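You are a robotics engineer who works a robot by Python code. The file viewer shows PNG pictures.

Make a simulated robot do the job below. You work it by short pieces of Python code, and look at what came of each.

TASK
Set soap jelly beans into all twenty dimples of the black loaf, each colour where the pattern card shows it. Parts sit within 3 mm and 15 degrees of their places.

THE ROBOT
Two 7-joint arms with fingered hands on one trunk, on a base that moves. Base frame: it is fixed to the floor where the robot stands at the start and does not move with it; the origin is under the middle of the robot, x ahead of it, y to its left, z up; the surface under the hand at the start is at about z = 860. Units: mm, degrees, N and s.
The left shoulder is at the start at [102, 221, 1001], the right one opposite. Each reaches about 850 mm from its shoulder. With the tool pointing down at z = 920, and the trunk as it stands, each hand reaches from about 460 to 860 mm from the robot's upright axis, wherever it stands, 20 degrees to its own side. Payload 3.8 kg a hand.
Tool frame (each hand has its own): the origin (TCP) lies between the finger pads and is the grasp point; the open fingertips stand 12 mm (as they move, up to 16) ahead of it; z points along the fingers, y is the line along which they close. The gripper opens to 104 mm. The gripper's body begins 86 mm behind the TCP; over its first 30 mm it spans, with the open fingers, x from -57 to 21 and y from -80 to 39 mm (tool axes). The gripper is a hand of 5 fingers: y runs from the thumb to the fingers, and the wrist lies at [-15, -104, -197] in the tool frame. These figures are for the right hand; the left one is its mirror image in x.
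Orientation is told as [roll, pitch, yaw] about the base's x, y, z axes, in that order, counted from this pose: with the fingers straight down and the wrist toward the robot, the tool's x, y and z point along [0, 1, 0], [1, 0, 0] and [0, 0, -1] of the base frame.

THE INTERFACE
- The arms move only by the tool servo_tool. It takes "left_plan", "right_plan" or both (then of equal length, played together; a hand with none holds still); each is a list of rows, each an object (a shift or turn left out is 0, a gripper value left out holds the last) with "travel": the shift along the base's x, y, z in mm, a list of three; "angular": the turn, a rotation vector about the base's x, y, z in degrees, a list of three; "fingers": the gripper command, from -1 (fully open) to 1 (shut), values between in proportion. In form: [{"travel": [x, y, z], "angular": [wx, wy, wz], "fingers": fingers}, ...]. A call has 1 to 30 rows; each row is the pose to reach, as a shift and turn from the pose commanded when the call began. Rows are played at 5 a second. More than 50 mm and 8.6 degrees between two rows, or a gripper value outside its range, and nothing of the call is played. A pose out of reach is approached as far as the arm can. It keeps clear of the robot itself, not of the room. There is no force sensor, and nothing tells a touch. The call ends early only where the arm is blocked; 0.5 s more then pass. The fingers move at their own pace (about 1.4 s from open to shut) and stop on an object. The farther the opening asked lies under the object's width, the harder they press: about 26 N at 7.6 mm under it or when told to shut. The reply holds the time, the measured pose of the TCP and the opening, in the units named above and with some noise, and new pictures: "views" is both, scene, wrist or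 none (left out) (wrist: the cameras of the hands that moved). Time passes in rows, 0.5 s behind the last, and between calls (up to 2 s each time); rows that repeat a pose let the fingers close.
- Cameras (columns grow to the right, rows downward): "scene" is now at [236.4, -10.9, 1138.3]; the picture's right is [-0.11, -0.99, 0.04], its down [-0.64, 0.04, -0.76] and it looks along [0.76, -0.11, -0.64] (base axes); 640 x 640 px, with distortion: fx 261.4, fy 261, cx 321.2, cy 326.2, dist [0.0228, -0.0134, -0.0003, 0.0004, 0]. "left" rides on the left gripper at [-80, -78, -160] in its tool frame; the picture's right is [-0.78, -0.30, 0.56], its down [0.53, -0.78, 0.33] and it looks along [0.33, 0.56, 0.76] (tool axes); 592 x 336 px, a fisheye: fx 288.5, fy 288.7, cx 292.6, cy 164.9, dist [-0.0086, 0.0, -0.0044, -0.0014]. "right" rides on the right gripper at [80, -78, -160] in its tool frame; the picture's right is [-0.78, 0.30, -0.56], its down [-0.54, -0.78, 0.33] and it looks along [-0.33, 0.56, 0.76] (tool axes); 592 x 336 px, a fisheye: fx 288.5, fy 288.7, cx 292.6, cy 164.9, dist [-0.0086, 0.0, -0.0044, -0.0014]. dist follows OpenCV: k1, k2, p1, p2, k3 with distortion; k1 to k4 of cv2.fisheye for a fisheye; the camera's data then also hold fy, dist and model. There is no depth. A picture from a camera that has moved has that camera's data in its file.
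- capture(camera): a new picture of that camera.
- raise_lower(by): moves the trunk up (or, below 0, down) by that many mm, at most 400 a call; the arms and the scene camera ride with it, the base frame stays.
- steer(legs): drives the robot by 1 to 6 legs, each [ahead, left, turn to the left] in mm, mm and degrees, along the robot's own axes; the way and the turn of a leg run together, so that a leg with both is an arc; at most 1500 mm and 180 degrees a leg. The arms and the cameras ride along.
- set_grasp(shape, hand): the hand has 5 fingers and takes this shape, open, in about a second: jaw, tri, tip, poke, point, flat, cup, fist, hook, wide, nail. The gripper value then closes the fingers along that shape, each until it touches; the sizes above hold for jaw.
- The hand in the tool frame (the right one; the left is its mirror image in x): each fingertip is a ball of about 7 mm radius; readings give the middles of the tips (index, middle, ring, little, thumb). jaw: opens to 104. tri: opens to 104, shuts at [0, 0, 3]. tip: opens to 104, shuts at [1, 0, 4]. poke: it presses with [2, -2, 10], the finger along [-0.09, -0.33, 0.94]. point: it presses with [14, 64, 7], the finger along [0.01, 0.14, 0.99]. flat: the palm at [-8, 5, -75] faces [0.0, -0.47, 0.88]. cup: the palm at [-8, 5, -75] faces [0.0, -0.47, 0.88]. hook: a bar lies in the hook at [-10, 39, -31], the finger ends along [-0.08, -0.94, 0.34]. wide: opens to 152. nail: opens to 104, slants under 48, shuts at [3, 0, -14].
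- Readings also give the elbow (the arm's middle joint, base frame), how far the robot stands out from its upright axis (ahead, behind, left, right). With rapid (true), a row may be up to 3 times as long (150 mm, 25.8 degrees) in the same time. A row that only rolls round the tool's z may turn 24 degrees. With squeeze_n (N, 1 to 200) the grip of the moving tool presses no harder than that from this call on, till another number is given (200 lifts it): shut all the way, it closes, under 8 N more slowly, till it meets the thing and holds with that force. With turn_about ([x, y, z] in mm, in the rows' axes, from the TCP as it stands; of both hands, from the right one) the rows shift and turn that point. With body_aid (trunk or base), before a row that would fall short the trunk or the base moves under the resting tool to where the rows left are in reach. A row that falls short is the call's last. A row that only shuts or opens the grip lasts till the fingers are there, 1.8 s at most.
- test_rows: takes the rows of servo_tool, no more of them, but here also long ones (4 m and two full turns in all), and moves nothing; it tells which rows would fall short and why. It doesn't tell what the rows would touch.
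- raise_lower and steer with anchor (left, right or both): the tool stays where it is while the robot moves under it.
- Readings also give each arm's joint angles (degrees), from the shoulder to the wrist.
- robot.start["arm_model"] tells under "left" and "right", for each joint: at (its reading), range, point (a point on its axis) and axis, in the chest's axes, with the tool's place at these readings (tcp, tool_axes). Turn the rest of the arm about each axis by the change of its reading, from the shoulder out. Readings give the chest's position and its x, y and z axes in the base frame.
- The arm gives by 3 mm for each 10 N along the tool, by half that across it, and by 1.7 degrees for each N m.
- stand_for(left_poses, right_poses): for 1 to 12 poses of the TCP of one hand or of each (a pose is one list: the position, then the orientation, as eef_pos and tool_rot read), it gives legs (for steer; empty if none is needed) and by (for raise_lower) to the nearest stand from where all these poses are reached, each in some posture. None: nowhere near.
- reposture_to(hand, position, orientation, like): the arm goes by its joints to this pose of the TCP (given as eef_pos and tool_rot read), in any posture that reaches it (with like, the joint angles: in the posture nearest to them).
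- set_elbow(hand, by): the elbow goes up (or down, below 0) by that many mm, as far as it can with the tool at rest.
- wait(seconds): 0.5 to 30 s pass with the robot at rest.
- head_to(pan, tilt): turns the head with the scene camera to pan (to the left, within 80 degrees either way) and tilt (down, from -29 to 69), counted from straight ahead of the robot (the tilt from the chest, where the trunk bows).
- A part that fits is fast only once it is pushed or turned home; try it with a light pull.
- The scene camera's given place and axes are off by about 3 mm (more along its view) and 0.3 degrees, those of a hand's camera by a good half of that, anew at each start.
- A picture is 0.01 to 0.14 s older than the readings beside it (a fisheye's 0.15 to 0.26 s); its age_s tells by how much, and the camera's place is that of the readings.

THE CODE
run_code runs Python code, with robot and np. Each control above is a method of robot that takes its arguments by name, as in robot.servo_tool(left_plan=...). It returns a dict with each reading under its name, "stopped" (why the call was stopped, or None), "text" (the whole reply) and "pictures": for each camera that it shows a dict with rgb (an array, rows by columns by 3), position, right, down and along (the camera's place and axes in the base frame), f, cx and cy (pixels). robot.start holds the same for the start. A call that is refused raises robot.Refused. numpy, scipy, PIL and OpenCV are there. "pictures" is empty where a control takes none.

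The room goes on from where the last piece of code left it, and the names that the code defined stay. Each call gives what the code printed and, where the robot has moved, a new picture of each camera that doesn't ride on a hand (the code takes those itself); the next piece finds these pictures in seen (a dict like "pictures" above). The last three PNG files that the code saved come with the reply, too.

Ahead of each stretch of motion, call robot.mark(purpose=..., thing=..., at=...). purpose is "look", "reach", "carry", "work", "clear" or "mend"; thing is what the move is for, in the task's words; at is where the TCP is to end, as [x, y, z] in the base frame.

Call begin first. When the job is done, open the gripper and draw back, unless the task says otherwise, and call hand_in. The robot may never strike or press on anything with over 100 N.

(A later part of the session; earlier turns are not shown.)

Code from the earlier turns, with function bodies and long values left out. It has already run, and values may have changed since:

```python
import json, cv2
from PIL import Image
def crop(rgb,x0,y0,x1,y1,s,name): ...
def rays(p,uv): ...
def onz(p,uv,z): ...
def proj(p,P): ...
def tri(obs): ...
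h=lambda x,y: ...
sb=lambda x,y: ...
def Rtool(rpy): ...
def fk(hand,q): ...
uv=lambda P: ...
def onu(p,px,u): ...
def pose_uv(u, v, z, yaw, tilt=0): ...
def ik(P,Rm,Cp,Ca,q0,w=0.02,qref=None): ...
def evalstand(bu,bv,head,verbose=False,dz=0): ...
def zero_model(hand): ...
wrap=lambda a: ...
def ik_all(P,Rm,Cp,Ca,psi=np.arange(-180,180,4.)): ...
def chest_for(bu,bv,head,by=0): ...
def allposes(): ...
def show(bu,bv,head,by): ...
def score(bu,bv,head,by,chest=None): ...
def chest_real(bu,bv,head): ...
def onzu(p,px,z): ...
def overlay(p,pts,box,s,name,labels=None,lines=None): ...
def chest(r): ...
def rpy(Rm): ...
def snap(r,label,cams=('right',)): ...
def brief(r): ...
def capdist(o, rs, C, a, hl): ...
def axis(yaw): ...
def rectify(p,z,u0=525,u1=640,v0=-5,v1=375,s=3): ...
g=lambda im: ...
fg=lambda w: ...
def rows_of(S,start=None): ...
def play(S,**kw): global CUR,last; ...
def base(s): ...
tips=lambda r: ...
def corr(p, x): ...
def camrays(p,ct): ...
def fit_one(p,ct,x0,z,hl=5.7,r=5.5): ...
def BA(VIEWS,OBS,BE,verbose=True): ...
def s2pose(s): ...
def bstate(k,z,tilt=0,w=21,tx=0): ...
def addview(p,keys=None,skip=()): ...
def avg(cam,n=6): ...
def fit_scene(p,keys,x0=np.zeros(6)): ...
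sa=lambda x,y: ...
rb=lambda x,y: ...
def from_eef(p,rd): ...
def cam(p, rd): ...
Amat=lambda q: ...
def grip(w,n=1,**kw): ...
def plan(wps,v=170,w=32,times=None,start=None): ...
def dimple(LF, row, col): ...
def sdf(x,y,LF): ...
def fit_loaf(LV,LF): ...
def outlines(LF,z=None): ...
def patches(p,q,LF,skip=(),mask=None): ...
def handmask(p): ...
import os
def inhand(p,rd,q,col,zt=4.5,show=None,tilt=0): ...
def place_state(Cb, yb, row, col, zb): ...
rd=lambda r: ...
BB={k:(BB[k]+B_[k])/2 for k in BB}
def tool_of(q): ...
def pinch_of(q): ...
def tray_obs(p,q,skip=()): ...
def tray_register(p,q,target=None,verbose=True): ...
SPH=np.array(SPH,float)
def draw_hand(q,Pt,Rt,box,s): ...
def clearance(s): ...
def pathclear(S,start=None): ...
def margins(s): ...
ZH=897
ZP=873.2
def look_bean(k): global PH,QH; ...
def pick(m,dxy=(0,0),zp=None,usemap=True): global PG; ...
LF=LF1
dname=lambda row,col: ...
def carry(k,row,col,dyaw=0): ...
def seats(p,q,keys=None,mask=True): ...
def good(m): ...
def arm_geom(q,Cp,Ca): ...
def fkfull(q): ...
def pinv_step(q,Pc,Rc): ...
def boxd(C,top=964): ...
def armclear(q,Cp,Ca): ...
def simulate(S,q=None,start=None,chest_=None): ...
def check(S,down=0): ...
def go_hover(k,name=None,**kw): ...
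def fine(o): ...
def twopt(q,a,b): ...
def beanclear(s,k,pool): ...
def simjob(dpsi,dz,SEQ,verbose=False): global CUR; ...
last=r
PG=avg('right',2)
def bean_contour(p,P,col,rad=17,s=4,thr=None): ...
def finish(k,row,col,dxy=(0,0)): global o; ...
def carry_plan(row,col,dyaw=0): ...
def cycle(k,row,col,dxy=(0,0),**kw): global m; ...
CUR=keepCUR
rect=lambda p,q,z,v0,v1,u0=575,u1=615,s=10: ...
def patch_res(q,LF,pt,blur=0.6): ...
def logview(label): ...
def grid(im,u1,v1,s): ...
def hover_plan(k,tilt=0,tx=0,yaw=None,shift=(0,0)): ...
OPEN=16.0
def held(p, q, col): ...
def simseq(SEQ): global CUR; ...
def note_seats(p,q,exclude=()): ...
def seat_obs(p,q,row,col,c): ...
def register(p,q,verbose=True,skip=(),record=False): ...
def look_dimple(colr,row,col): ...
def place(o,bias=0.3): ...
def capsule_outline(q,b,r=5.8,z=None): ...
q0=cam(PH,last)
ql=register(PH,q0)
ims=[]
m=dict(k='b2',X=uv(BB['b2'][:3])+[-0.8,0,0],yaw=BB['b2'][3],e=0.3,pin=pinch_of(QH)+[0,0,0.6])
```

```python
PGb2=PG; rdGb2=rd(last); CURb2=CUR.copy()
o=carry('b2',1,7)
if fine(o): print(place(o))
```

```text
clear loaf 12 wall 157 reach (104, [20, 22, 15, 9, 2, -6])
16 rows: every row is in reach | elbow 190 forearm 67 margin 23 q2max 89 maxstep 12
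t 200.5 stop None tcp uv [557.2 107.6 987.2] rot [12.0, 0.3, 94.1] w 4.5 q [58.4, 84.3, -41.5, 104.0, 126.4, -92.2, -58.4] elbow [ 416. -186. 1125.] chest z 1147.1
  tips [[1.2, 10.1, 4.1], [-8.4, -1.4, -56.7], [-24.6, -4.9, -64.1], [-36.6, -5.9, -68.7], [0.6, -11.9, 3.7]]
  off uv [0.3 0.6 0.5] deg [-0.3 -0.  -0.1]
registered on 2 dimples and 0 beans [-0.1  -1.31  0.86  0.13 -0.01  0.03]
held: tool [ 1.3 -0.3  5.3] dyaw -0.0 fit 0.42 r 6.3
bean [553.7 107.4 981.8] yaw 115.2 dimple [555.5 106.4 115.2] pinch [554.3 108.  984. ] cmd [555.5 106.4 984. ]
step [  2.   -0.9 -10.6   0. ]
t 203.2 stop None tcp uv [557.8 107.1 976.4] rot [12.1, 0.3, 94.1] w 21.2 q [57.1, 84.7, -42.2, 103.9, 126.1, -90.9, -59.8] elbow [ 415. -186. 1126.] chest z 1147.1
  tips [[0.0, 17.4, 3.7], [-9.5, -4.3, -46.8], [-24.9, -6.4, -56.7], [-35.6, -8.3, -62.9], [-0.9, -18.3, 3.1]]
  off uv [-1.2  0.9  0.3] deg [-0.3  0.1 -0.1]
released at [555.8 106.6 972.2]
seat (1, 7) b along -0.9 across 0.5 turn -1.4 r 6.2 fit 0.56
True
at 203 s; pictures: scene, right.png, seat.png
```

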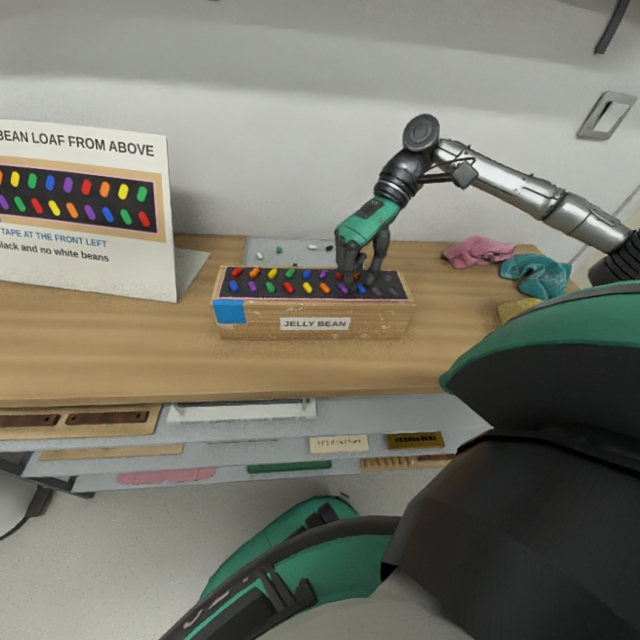

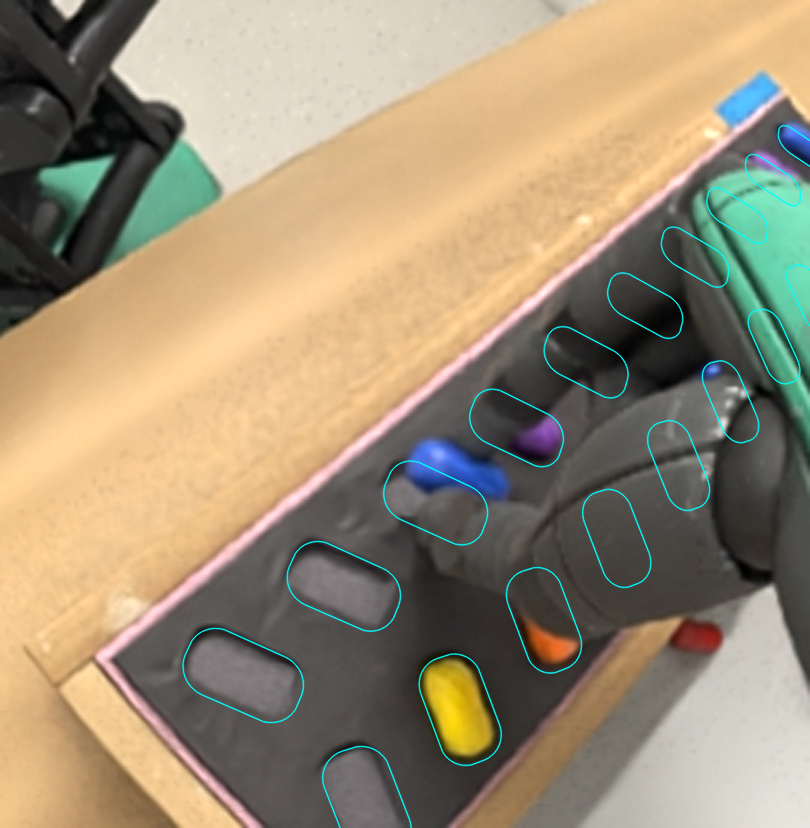

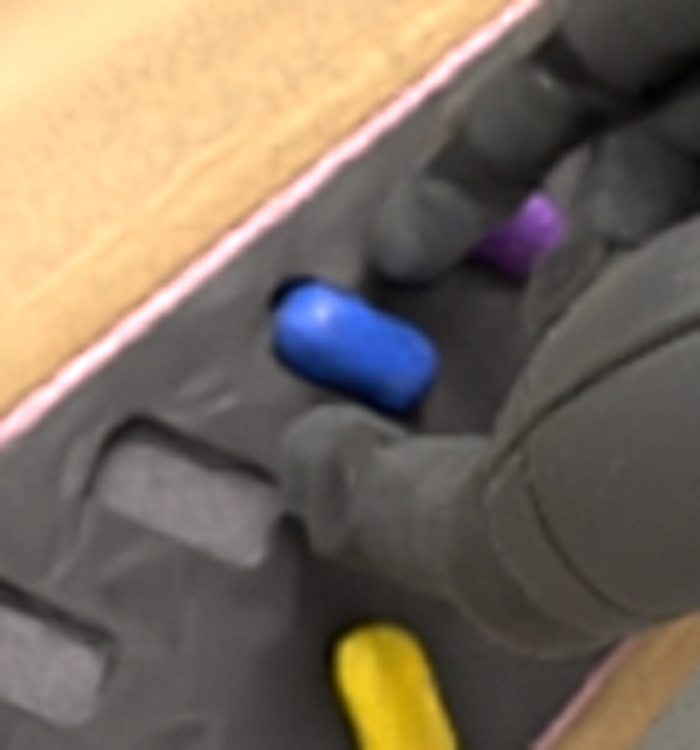

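```python
print(cycle('g2',1,8,tilt=10))
```

```text
g2 clear loaf 18 wall 43; at the bean 67 43
14 rows: every row is in reach | elbow 37 forearm 46 margin 22 q2max 85 maxstep 12
t 206.4 stop None tcp uv [818.9 269.2 900.6] rot [-9.8, -0.1, 69.1] w 18.1 q [77.4, 38.5, -49.8, 47.2, 87.7, -70.7, -64.8] elbow [ 509.   12. 1072.] chest z 1147.0
  tips [[1.0, 15.2, 4.6], [-8.4, -3.9, -47.3], [-24.3, -6.9, -56.4], [-37.0, -7.8, -62.5], [-0.4, -15.9, 2.5]]
  off uv [-0.3  0.5  0.5] deg [0.2 0.2 0. ]
tray reg on 1 [-0.33  0.09 -0.46 -0.   -0.03 -0.  ] {'g2': ([0.2, -0.1], 1.4, 0.3), 'r4': ([0.2, 0.1], -0.8, 0.2)}
bean [818.9 268.6 871.8] yaw 91.5 fit 0.32 n 41 pinch [818.1 269.1 897.6] cmd [818.7 268.7 897. ]
t 208.4 stop None tcp uv [818.4 270.  876.1] rot [-9.8, -0.1, 69.1] w 11.7 q [75.3, 37.7, -49.4, 45.8, 87.7, -68.8, -66.7] elbow [ 502.   18. 1061.] chest z 1147.0
  tips [[0.4, 11.4, 4.3], [-8.5, -4.2, -48.2], [-25.8, -6.5, -56.2], [-35.7, -8.1, -63.6], [0.0, -12.3, 3.3]]
  off uv [-1.3  1.7  0.2] deg [0.2 0.2 0. ]
held: tool [0.5 0.  5.2] dyaw -3.7 fit 0.42 r 5.9
clear loaf 11 wall 42 reach (118, [-27, 10, 26, 18, 10, 2])
15 rows: every row is in reach | elbow 38 forearm 48 margin 26 q2max 110 maxstep 12
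t 211.8 stop None tcp uv [555.9  74.  987.1] rot [-9.9, -0.1, 97.7] w 11.7 q [56.9, 109.4, -48.4, 117.6, 137.9, -69.8, -86.8] elbow [ 329. -228. 1207.] chest z 1145.1
  tips [[0.4, 11.4, 4.3], [-8.0, -4.0, -56.1], [-24.5, -6.1, -64.4], [-37.4, -5.7, -69.5], [0.0, -12.3, 3.3]]
  off uv [-0.1 -0.7 -0. ] deg [ 0.1  0.1 -0.2]
registered on 2 dimples and 0 beans [ 1.2  -0.35 -0.22  0.01  0.08  0.01]
held: tool [0.8 0.3 5.2] dyaw -3.7 fit 0.21 r 5.8
bean [556.   76.  983.5] yaw 115.1 dimple [555.6  74.5 115.2] pinch [555.7  75.5 985.6] cmd [555.6  74.5 984. ]
step [ -0.1  -1.4 -11.5   0.1]
t 214.1 stop None tcp uv [555.3  73.5 977. ] rot [-9.8, -0.1, 97.7] w 17.1 q [56.5, 109.6, -50.2, 117.8, 137.6, -68.4, -88.1] elbow [ 329. -228. 1207.] chest z 1145.1
  tips [[0.4, 14.4, 3.9], [-8.0, -4.0, -56.1], [-24.5, -6.1, -64.4], [-37.4, -5.7, -69.5], [-0.3, -15.0, 3.8]]
  off uv [-0.6  0.2  1.3] deg [ 0.1  0.2 -0.2]
released at [555.1  73.5 974.1]
seat (1, 8) g along -0.7 across 0.5 turn 1.5 r 6.0 fit 0.51
True
at 214 s; pictures: scene, grip.png, right.png, seat.png
```

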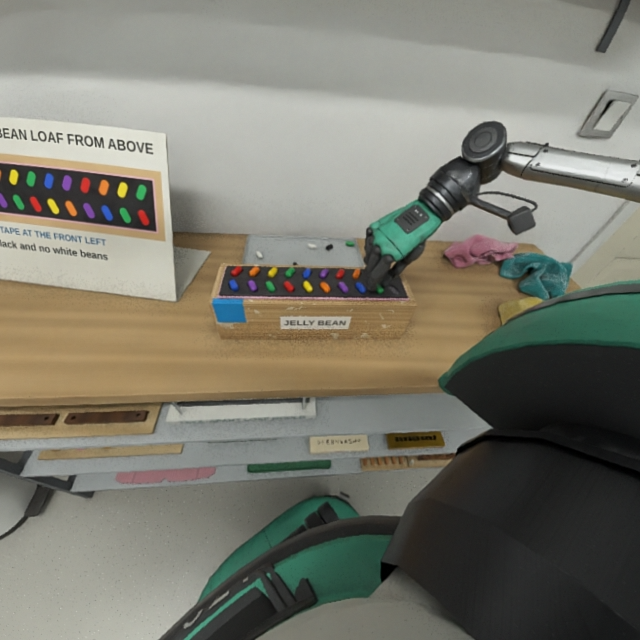

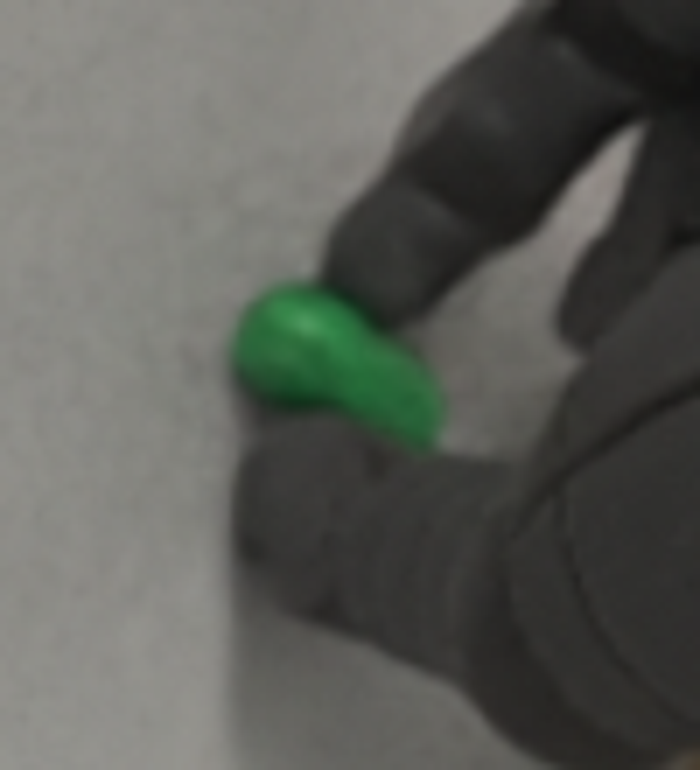

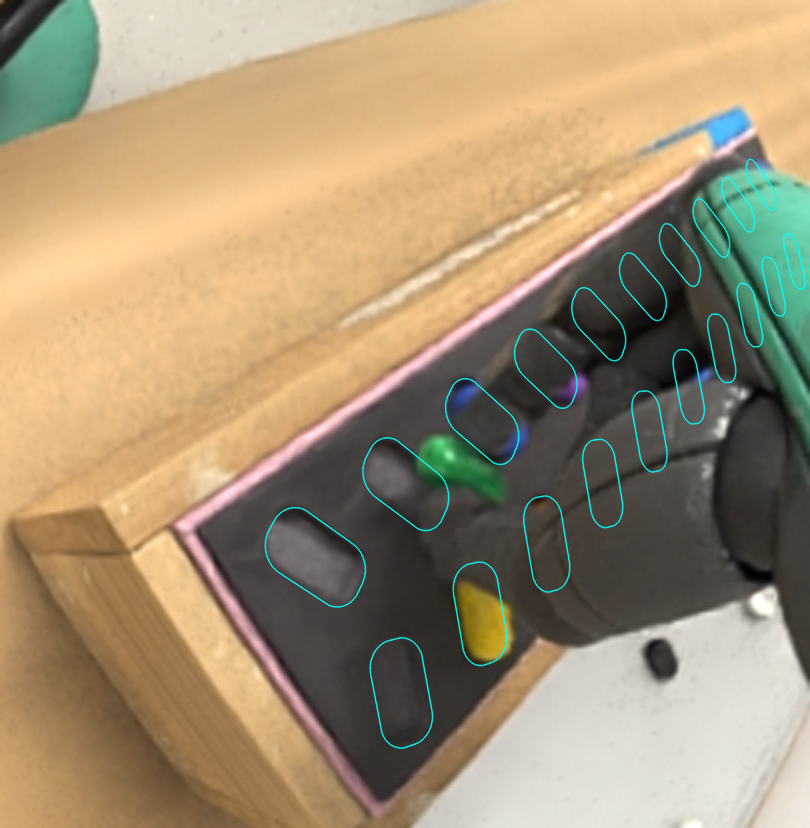

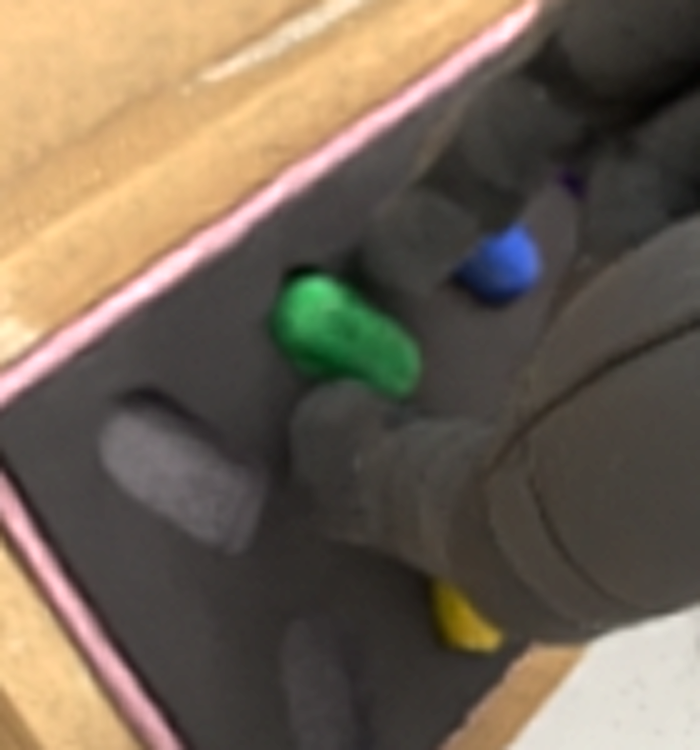

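```python
m=go_hover('r4',tilt=-3)
PR4=PH; rdR4=rd(last); CURr4=CUR.copy()
```

```text
r4 clear loaf 13 wall 103; at the bean 13 103
11 rows: every row is in reach | elbow 49 forearm 43 margin 11 q2max 110 maxstep 18
t 216.6 stop None tcp uv [673.8 193.1 900.6] rot [3.2, 0.2, 105.8] w 18.5 q [66.6, 52.0, -45.5, 70.0, 103.1, -98.8, -80.4] elbow [ 489.  -59. 1052.] chest z 1146.7
  tips [[1.3, 14.7, 4.3], [-8.7, -4.1, -46.4], [-25.0, -7.1, -56.1], [-36.7, -8.1, -61.7], [-0.3, -16.6, 3.3]]
  off uv [-0.9  0.4  0.7] deg [-0.2  0.1  0. ]
tray reg on 0 [0. 0. 0. 0. 0. 0.] {'r4': ([-0.8, -1.3], 3.3, 0.3)}
bean [672.9 190.7 871.8] yaw 130.1 fit 0.25 n 38 pinch [672.7 192.3 897.2] cmd [673.7 192.  897. ]
at 217 s; pictures: scene, right.png
```

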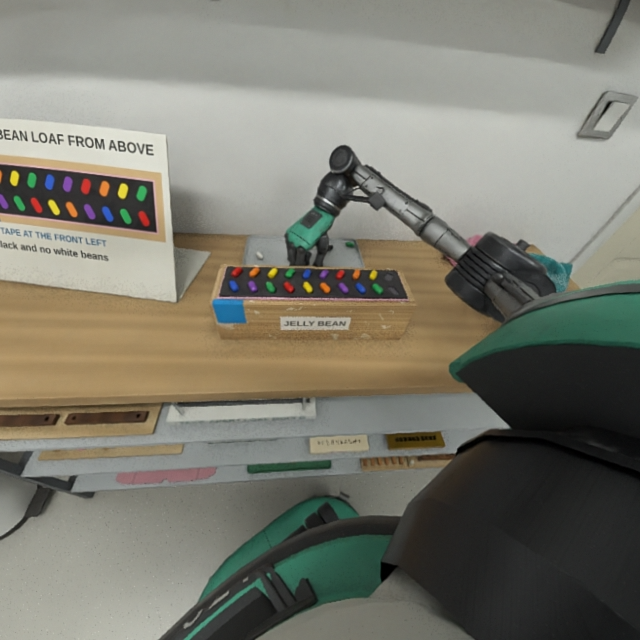

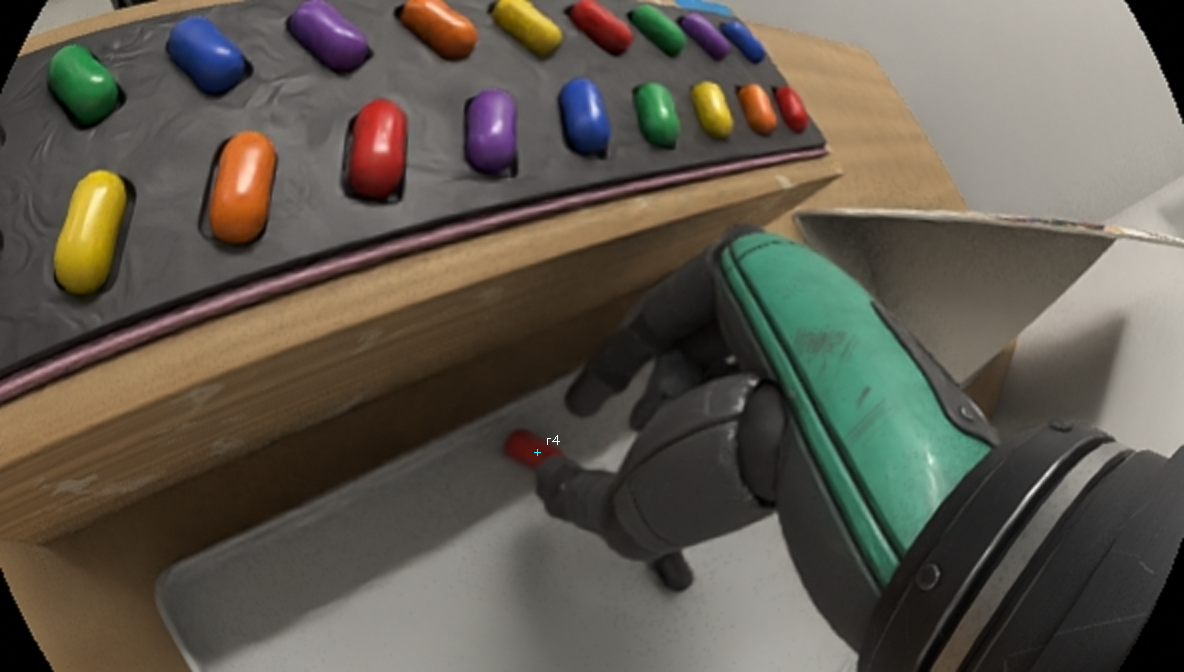

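```python
print(finish('r4',1,9,dxy=(0,-0.4)))
```

```text
t 218.8 stop None tcp uv [675.7 191.8 877.2] rot [3.0, 0.1, 105.9] w 9.7 q [64.4, 51.6, -45.8, 68.9, 102.3, -97.0, -82.6] elbow [ 486.  -58. 1049.] chest z 1146.7
  tips [[1.2, 10.6, 3.9], [-9.0, -3.4, -50.2], [-25.0, -8.0, -58.8], [-35.8, -8.4, -65.2], [0.1, -13.1, 2.8]]
  off uv [0.8 0.4 1.2] deg [-0.1 -0.   0.1]
held: tool [ 1.1 -1.2  4.7] dyaw -1.1 fit 0.34 r 6.2
clear loaf 12 wall 103 reach (108, [-33, 16, 15, 8, 1, -6])
13 rows: every row is in reach | elbow 51 forearm 46 margin 9 q2max 104 maxstep 13
t 221.7 stop None tcp uv [555.8  43.8 987.5] rot [2.8, 0.0, 95.6] w 9.7 q [54.6, 104.2, -45.9, 108.8, 136.5, -82.9, -79.5] elbow [ 352. -224. 1192.] chest z 1146.8
  tips [[1.2, 10.6, 3.9], [-8.4, -2.0, -57.2], [-24.9, -4.6, -64.0], [-35.3, -6.1, -68.8], [0.0, -11.9, 2.3]]
  off uv [-0.9  0.7  0.6] deg [ 0.  -0.2  0.3]
registered on 0 dimples and 0 beans [0. 0. 0. 0. 0. 0.]
held: tool [ 1.5 -0.3  4.4] dyaw 2.8 fit 0.41 r 5.9
bean [555.1  42.8 983. ] yaw 119.1 dimple [555.7  42.5 115.2] pinch [555.4  43.3 984.4] cmd [555.7  42.5 984. ]
step [  0.9  -0.2 -11.3  -3.9]
t 224.0 stop None tcp uv [556.7  43.6 976.7] rot [2.8, 0.0, 91.5] w 15.7 q [54.1, 105.9, -48.2, 109.9, 136.8, -78.5, -78.3] elbow [ 348. -227. 1195.] chest z 1146.8
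  tips [[-0.3, 16.2, 4.2], [-8.4, -2.0, -57.2], [-24.9, -4.6, -64.0], [-35.3, -6.1, -68.8], [-0.8, -16.9, 3.5]]
  off uv [-0.9  0.8  1. ] deg [ 0.  -0.2  0.1]
released at [556.4  42.9 973.4]
seat (1, 9) r along 0.2 across 0.6 turn -3.9 r 5.9 fit 0.51
True
at 224 s; pictures: scene, grip.png, right.png, seat.png
```

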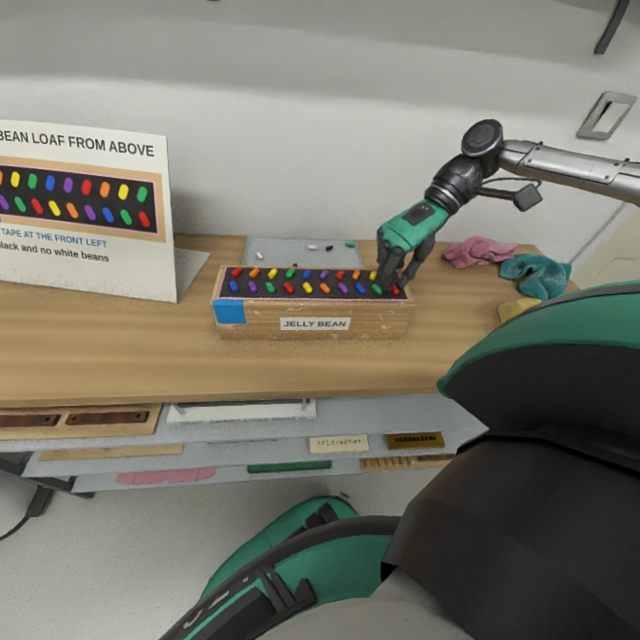

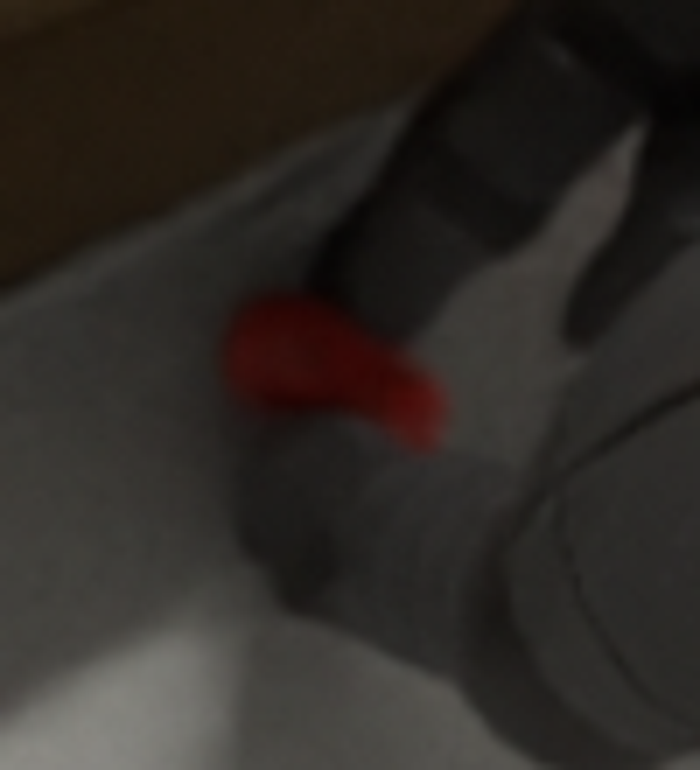

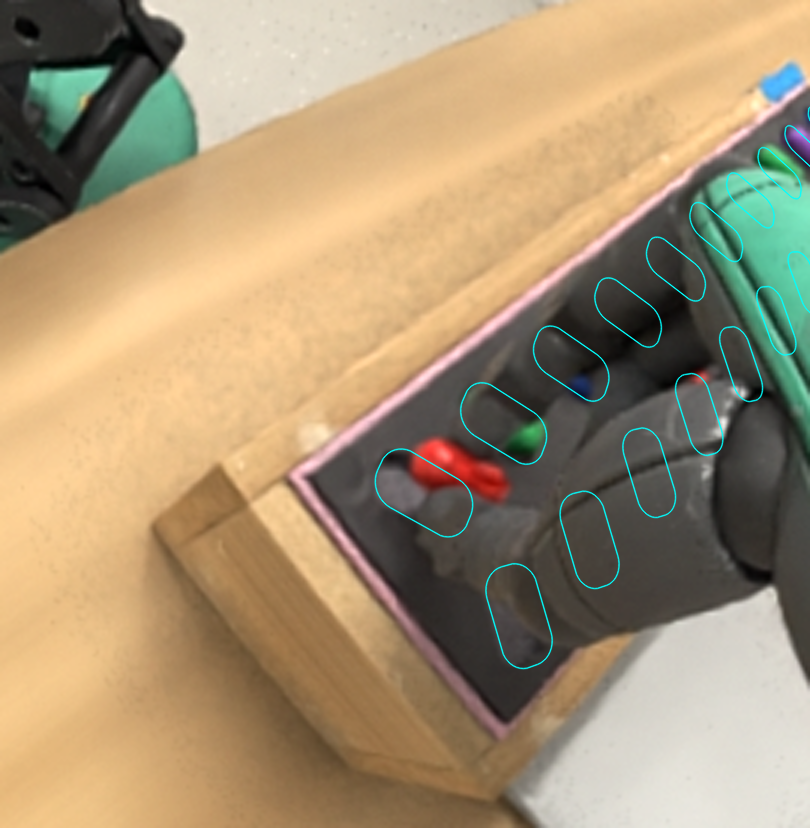

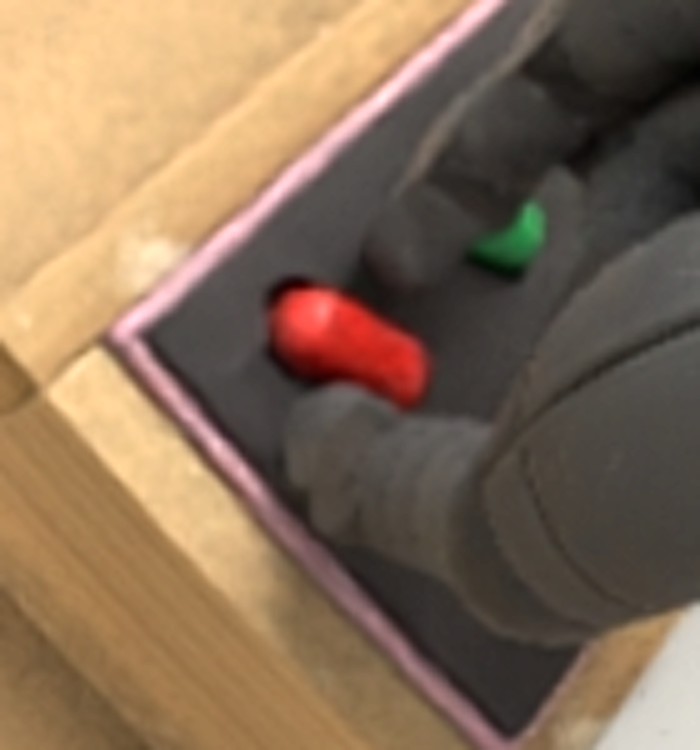

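```python
def hover_plan(k,tilt=0,tx=0,yaw=None,shift=(0,0)):
    c=CUR.copy(); h_=np.array(bstate(k,ZH,tilt,OPEN,tx)); h_[:2]+=shift
    def mix(f,u,z):
        s=c+(h_-c)*f; s[0]=u; s[2]=z; s[6]=OPEN; return s
    up=c.copy(); up[2]=c[2]+14
    return plan([up,mix(0.3,620,1000),mix(0.62,730,990),mix(0.88,825,950),mix(1,h_[0],ZH+18),h_],times=[0.4,0,0,0,0,0.55],v=200,w=38)
S=hover_plan('g1',shift=(-1.5,0.4)); Q,cl=simulate(np.vstack([S,S[-1]-[0,0,24,0,0,0,0]])); print(Q[::3].round(),Q[-1].round())
m=go_hover('g1',shift=(-1.5,0.4))
```

```text
[[ 54. 106. -48. 110. 137. -79. -78.]
 [ 55. 106. -46. 109. 137. -79. -74.]
 [ 53. 110. -45. 109. 135. -66. -57.]
 [ 48. 110. -41. 109. 127. -55. -36.]
 [ 38. 105. -30. 106. 111. -50. -11.]
 [ 29.  86. -11. 100.  80. -64.  15.]
 [ 47.  67. -20.  90.  54. -77.  29.]
 [ 57.  55. -28.  76.  34. -81.  45.]
 [ 55.  54. -29.  74.  32. -79.  48.]] [ 53.  53. -30.  73.  32. -76.  49.]
g1 clear loaf 14 wall 9; at the bean 115 9
26 rows: every row is in reach | elbow 54 forearm 39 margin 27 q2max 110 maxstep 14
t 229.8 stop None tcp uv [855.1  69.1 900.6] rot [0.0, 0.2, -35.1] w 14.6 q [54.4, 53.1, -27.5, 74.6, 31.6, -79.5, 47.3] elbow [ 470.  -80. 1031.] chest z 1146.0
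  tips [[1.7, 15.6, 3.8], [-8.9, -4.0, -48.3], [-24.9, -6.9, -55.8], [-36.1, -8.0, -62.7], [-0.8, -16.9, 3.5]]
  off uv [0.1 0.4 0.6] deg [ 0.1  0.2 -0. ]
tray reg on 0 [0. 0. 0. 0. 0. 0.] {'g1': ([1.4, -1.2], -1.5, 0.3)}
bean [858.1  68.1 871.8] yaw -15.6 fit 0.33 n 44 pinch [854.6  69.1 897.3] cmd [855.3  69.7 897. ]
at 230 s; pictures: scene, right.png
```

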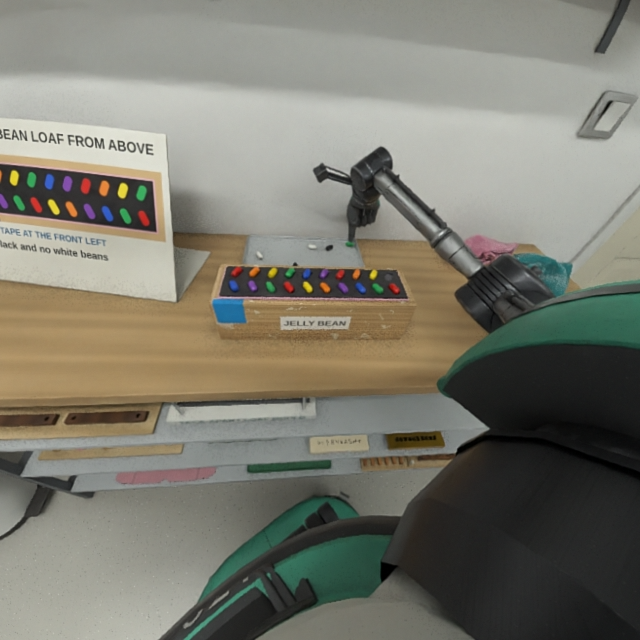

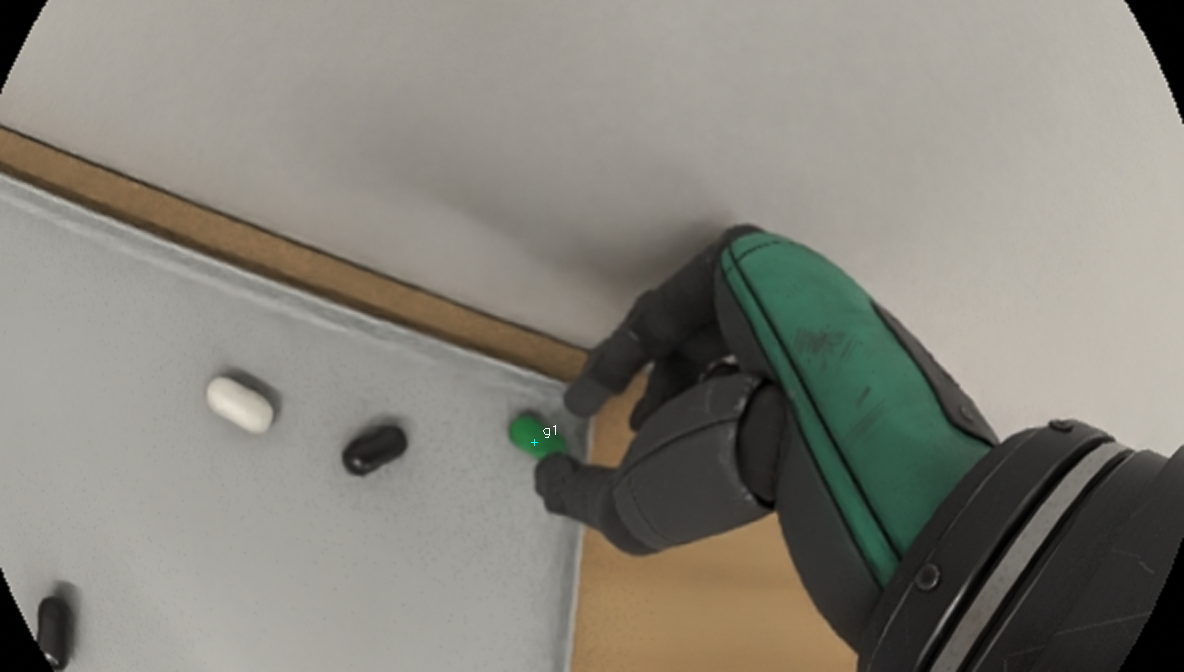

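```python
print('bench edge',uv(onz(QH,[h(10,130),h(300,252),h(500,322),h(580,348)],864)).round(1))
Image.fromarray(grid(rectify({**QH,'rgb':np.clip(PH['rgb']*1.3,0,255).astype(np.uint8)},875,820,915,30,190,7),915,190,7)).save('a.png')
crop(np.clip(PH['rgb']*1.4,0,255).astype(np.uint8),230,80,410,260,6,'b.png')
for tx in (0,4,-4):
    s_=CUR.copy(); s_[0]=857; s_[2]=ZP; s_[5]=tx; Pt,Rt=s2pose(s_); C=uv(Pt+SPH[:,:3]@Rt.T); print(tx,(C[:6,0]+SPH[:6,3]).round(1),'max',(C[:,0]+SPH[:,3]).max().round(1),'tips z',C[[0,6],2].round(1))
```

```text
bench edge [[903.2 318.7 864. ]
 [901.4 173.8 864. ]
 [904.3  88.6 864. ]
 [906.3  49.4 864. ]]
0 [879.5 889.7 895.3 900.9 899.7 899.3] max 900.9 tips z [873.2 874.2]
4 [879.5 890.6 896.9 903.3 903.4 904.3] max 904.3 tips z [872.1 875.3]
-4 [879.5 888.8 893.6 898.4 895.9 894.2] max 898.4 tips z [874.3 873.1]
at 230 s; pictures: a.png, b.png
```

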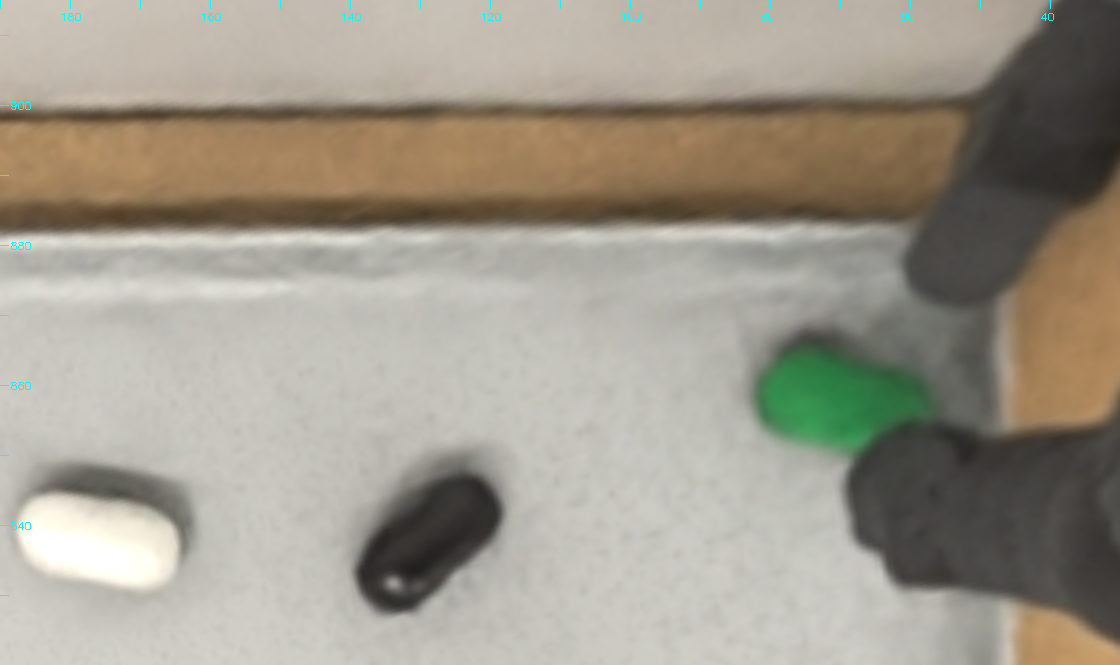

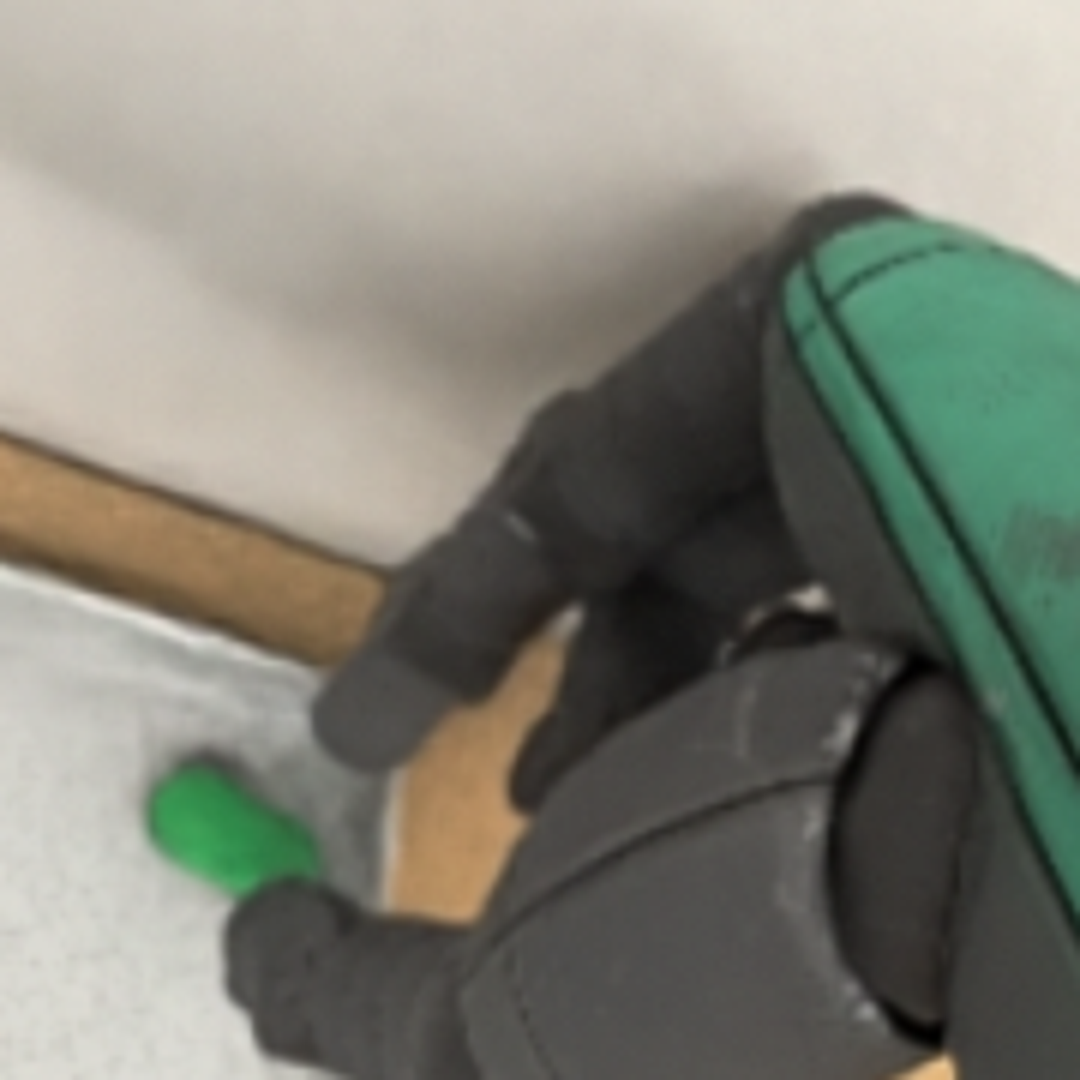

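```python
WALL=906.
err=m['pin']-CUR[:3]; t=CUR.copy(); t[:2]=m['X'][:2]+[-1.0,0.25]-err[:2]; t[2]=ZP-0.7*err[2]; t[5]=-2; print(t.round(1),np.round(clearance(t)))
a=t.copy(); a[2]+=11; S=plan([a,t],times=[0.45,0.5]); c=t.copy(); c[6]=0
r=play(np.vstack([S,t,c]),squeeze_n=5)
PG=avg('right',2); o=held(PG,cam(PG,last),'g'); crop(PG['rgb'],235,165,335,275,7,'grip.png')
if o is not None and o['e']<0.7 and abs(o['tool'][0]-1)<2.5:
    o=carry('g1',0,9,dyaw=0.5*(o['yaw']-CUR[3]))
    if fine(o): print(place(o))
```

```text
[857.8  68.9 873.  -14.1   0.   -2.   16. ] [109.   5.]
t 232.3 stop None tcp uv [857.5  68.8 876.5] rot [0.1, -1.9, -35.1] w 4.1 q [51.0, 53.1, -27.8, 75.2, 29.4, -75.4, 49.7] elbow [ 466.  -86. 1018.] chest z 1146.0
  tips [[0.8, 11.1, 5.9], [-8.1, -4.7, -53.5], [-24.3, -7.5, -60.5], [-35.4, -8.1, -66.2], [0.4, -12.2, 2.7]]
  off uv [0.  0.8 0.5] deg [0.1 0.  0. ]
held: tool [1.2 0.3 5.6] dyaw 1.1 fit 0.30 r 5.8
clear loaf 11 wall 5 reach (121, [-22, 1, 23, 23, 23, 16])
17 rows: every row is in reach | elbow 53 forearm 36 margin 23 q2max 119 maxstep 17
t 236.1 stop None tcp uv [596.4  41.6 987.4] rot [0.2, -2.1, 43.4] w 5.0 q [61.8, 119.2, -57.2, 121.6, 127.7, -47.7, -37.9] elbow [ 285. -237. 1223.] chest z 1146.2
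  tips [[0.8, 10.4, 4.1], [-8.2, -3.1, -56.4], [-25.1, -6.7, -63.0], [-35.7, -6.1, -68.9], [0.7, -12.2, 3.8]]
  off uv [-0.3 -0.6  0.4] deg [ 0.2  0.1 -0.4]
registered on 0 dimples and 7 beans [ 0.12 -0.93 -0.22  0.07  0.   -0.  ]
held: tool [ 1.4 -0.   5.3] dyaw -1.8 fit 0.27 r 5.8
bean [595.1  43.6 982.7] yaw 63.0 dimple [595.8  42.7  65.3] pinch [595.5  43.4 984.9] cmd [595.8  42.7 984. ]
step [  1.   -1.  -11.    2.3]
t 238.7 stop None tcp uv [596.4  41.1 976.3] rot [0.2, -2.0, 45.9] w 19.2 q [62.1, 117.8, -59.0, 120.5, 128.2, -47.9, -41.5] elbow [ 291. -242. 1221.] chest z 1146.2
  tips [[-0.4, 17.0, 4.5], [-8.3, -4.9, -48.7], [-24.9, -7.0, -57.5], [-35.9, -8.4, -62.4], [0.1, -19.2, 2.8]]
  off uv [-1.3 -0.2  0.3] deg [ 0.1  0.1 -0.2]
released at [596.3  42.5 973.3]
seat (0, 7) o along -0.5 across 1.2 turn -0.0 r 6.0 fit 0.29
seat (0, 8) y along -0.6 across -0.2 turn -0.7 r 6.0 fit 0.25
seat (0, 9) g along -0.5 across 0.8 turn 2.2 r 5.9 fit 0.29
True
at 239 s; pictures: scene, grip.png, right.png, seat.png
```

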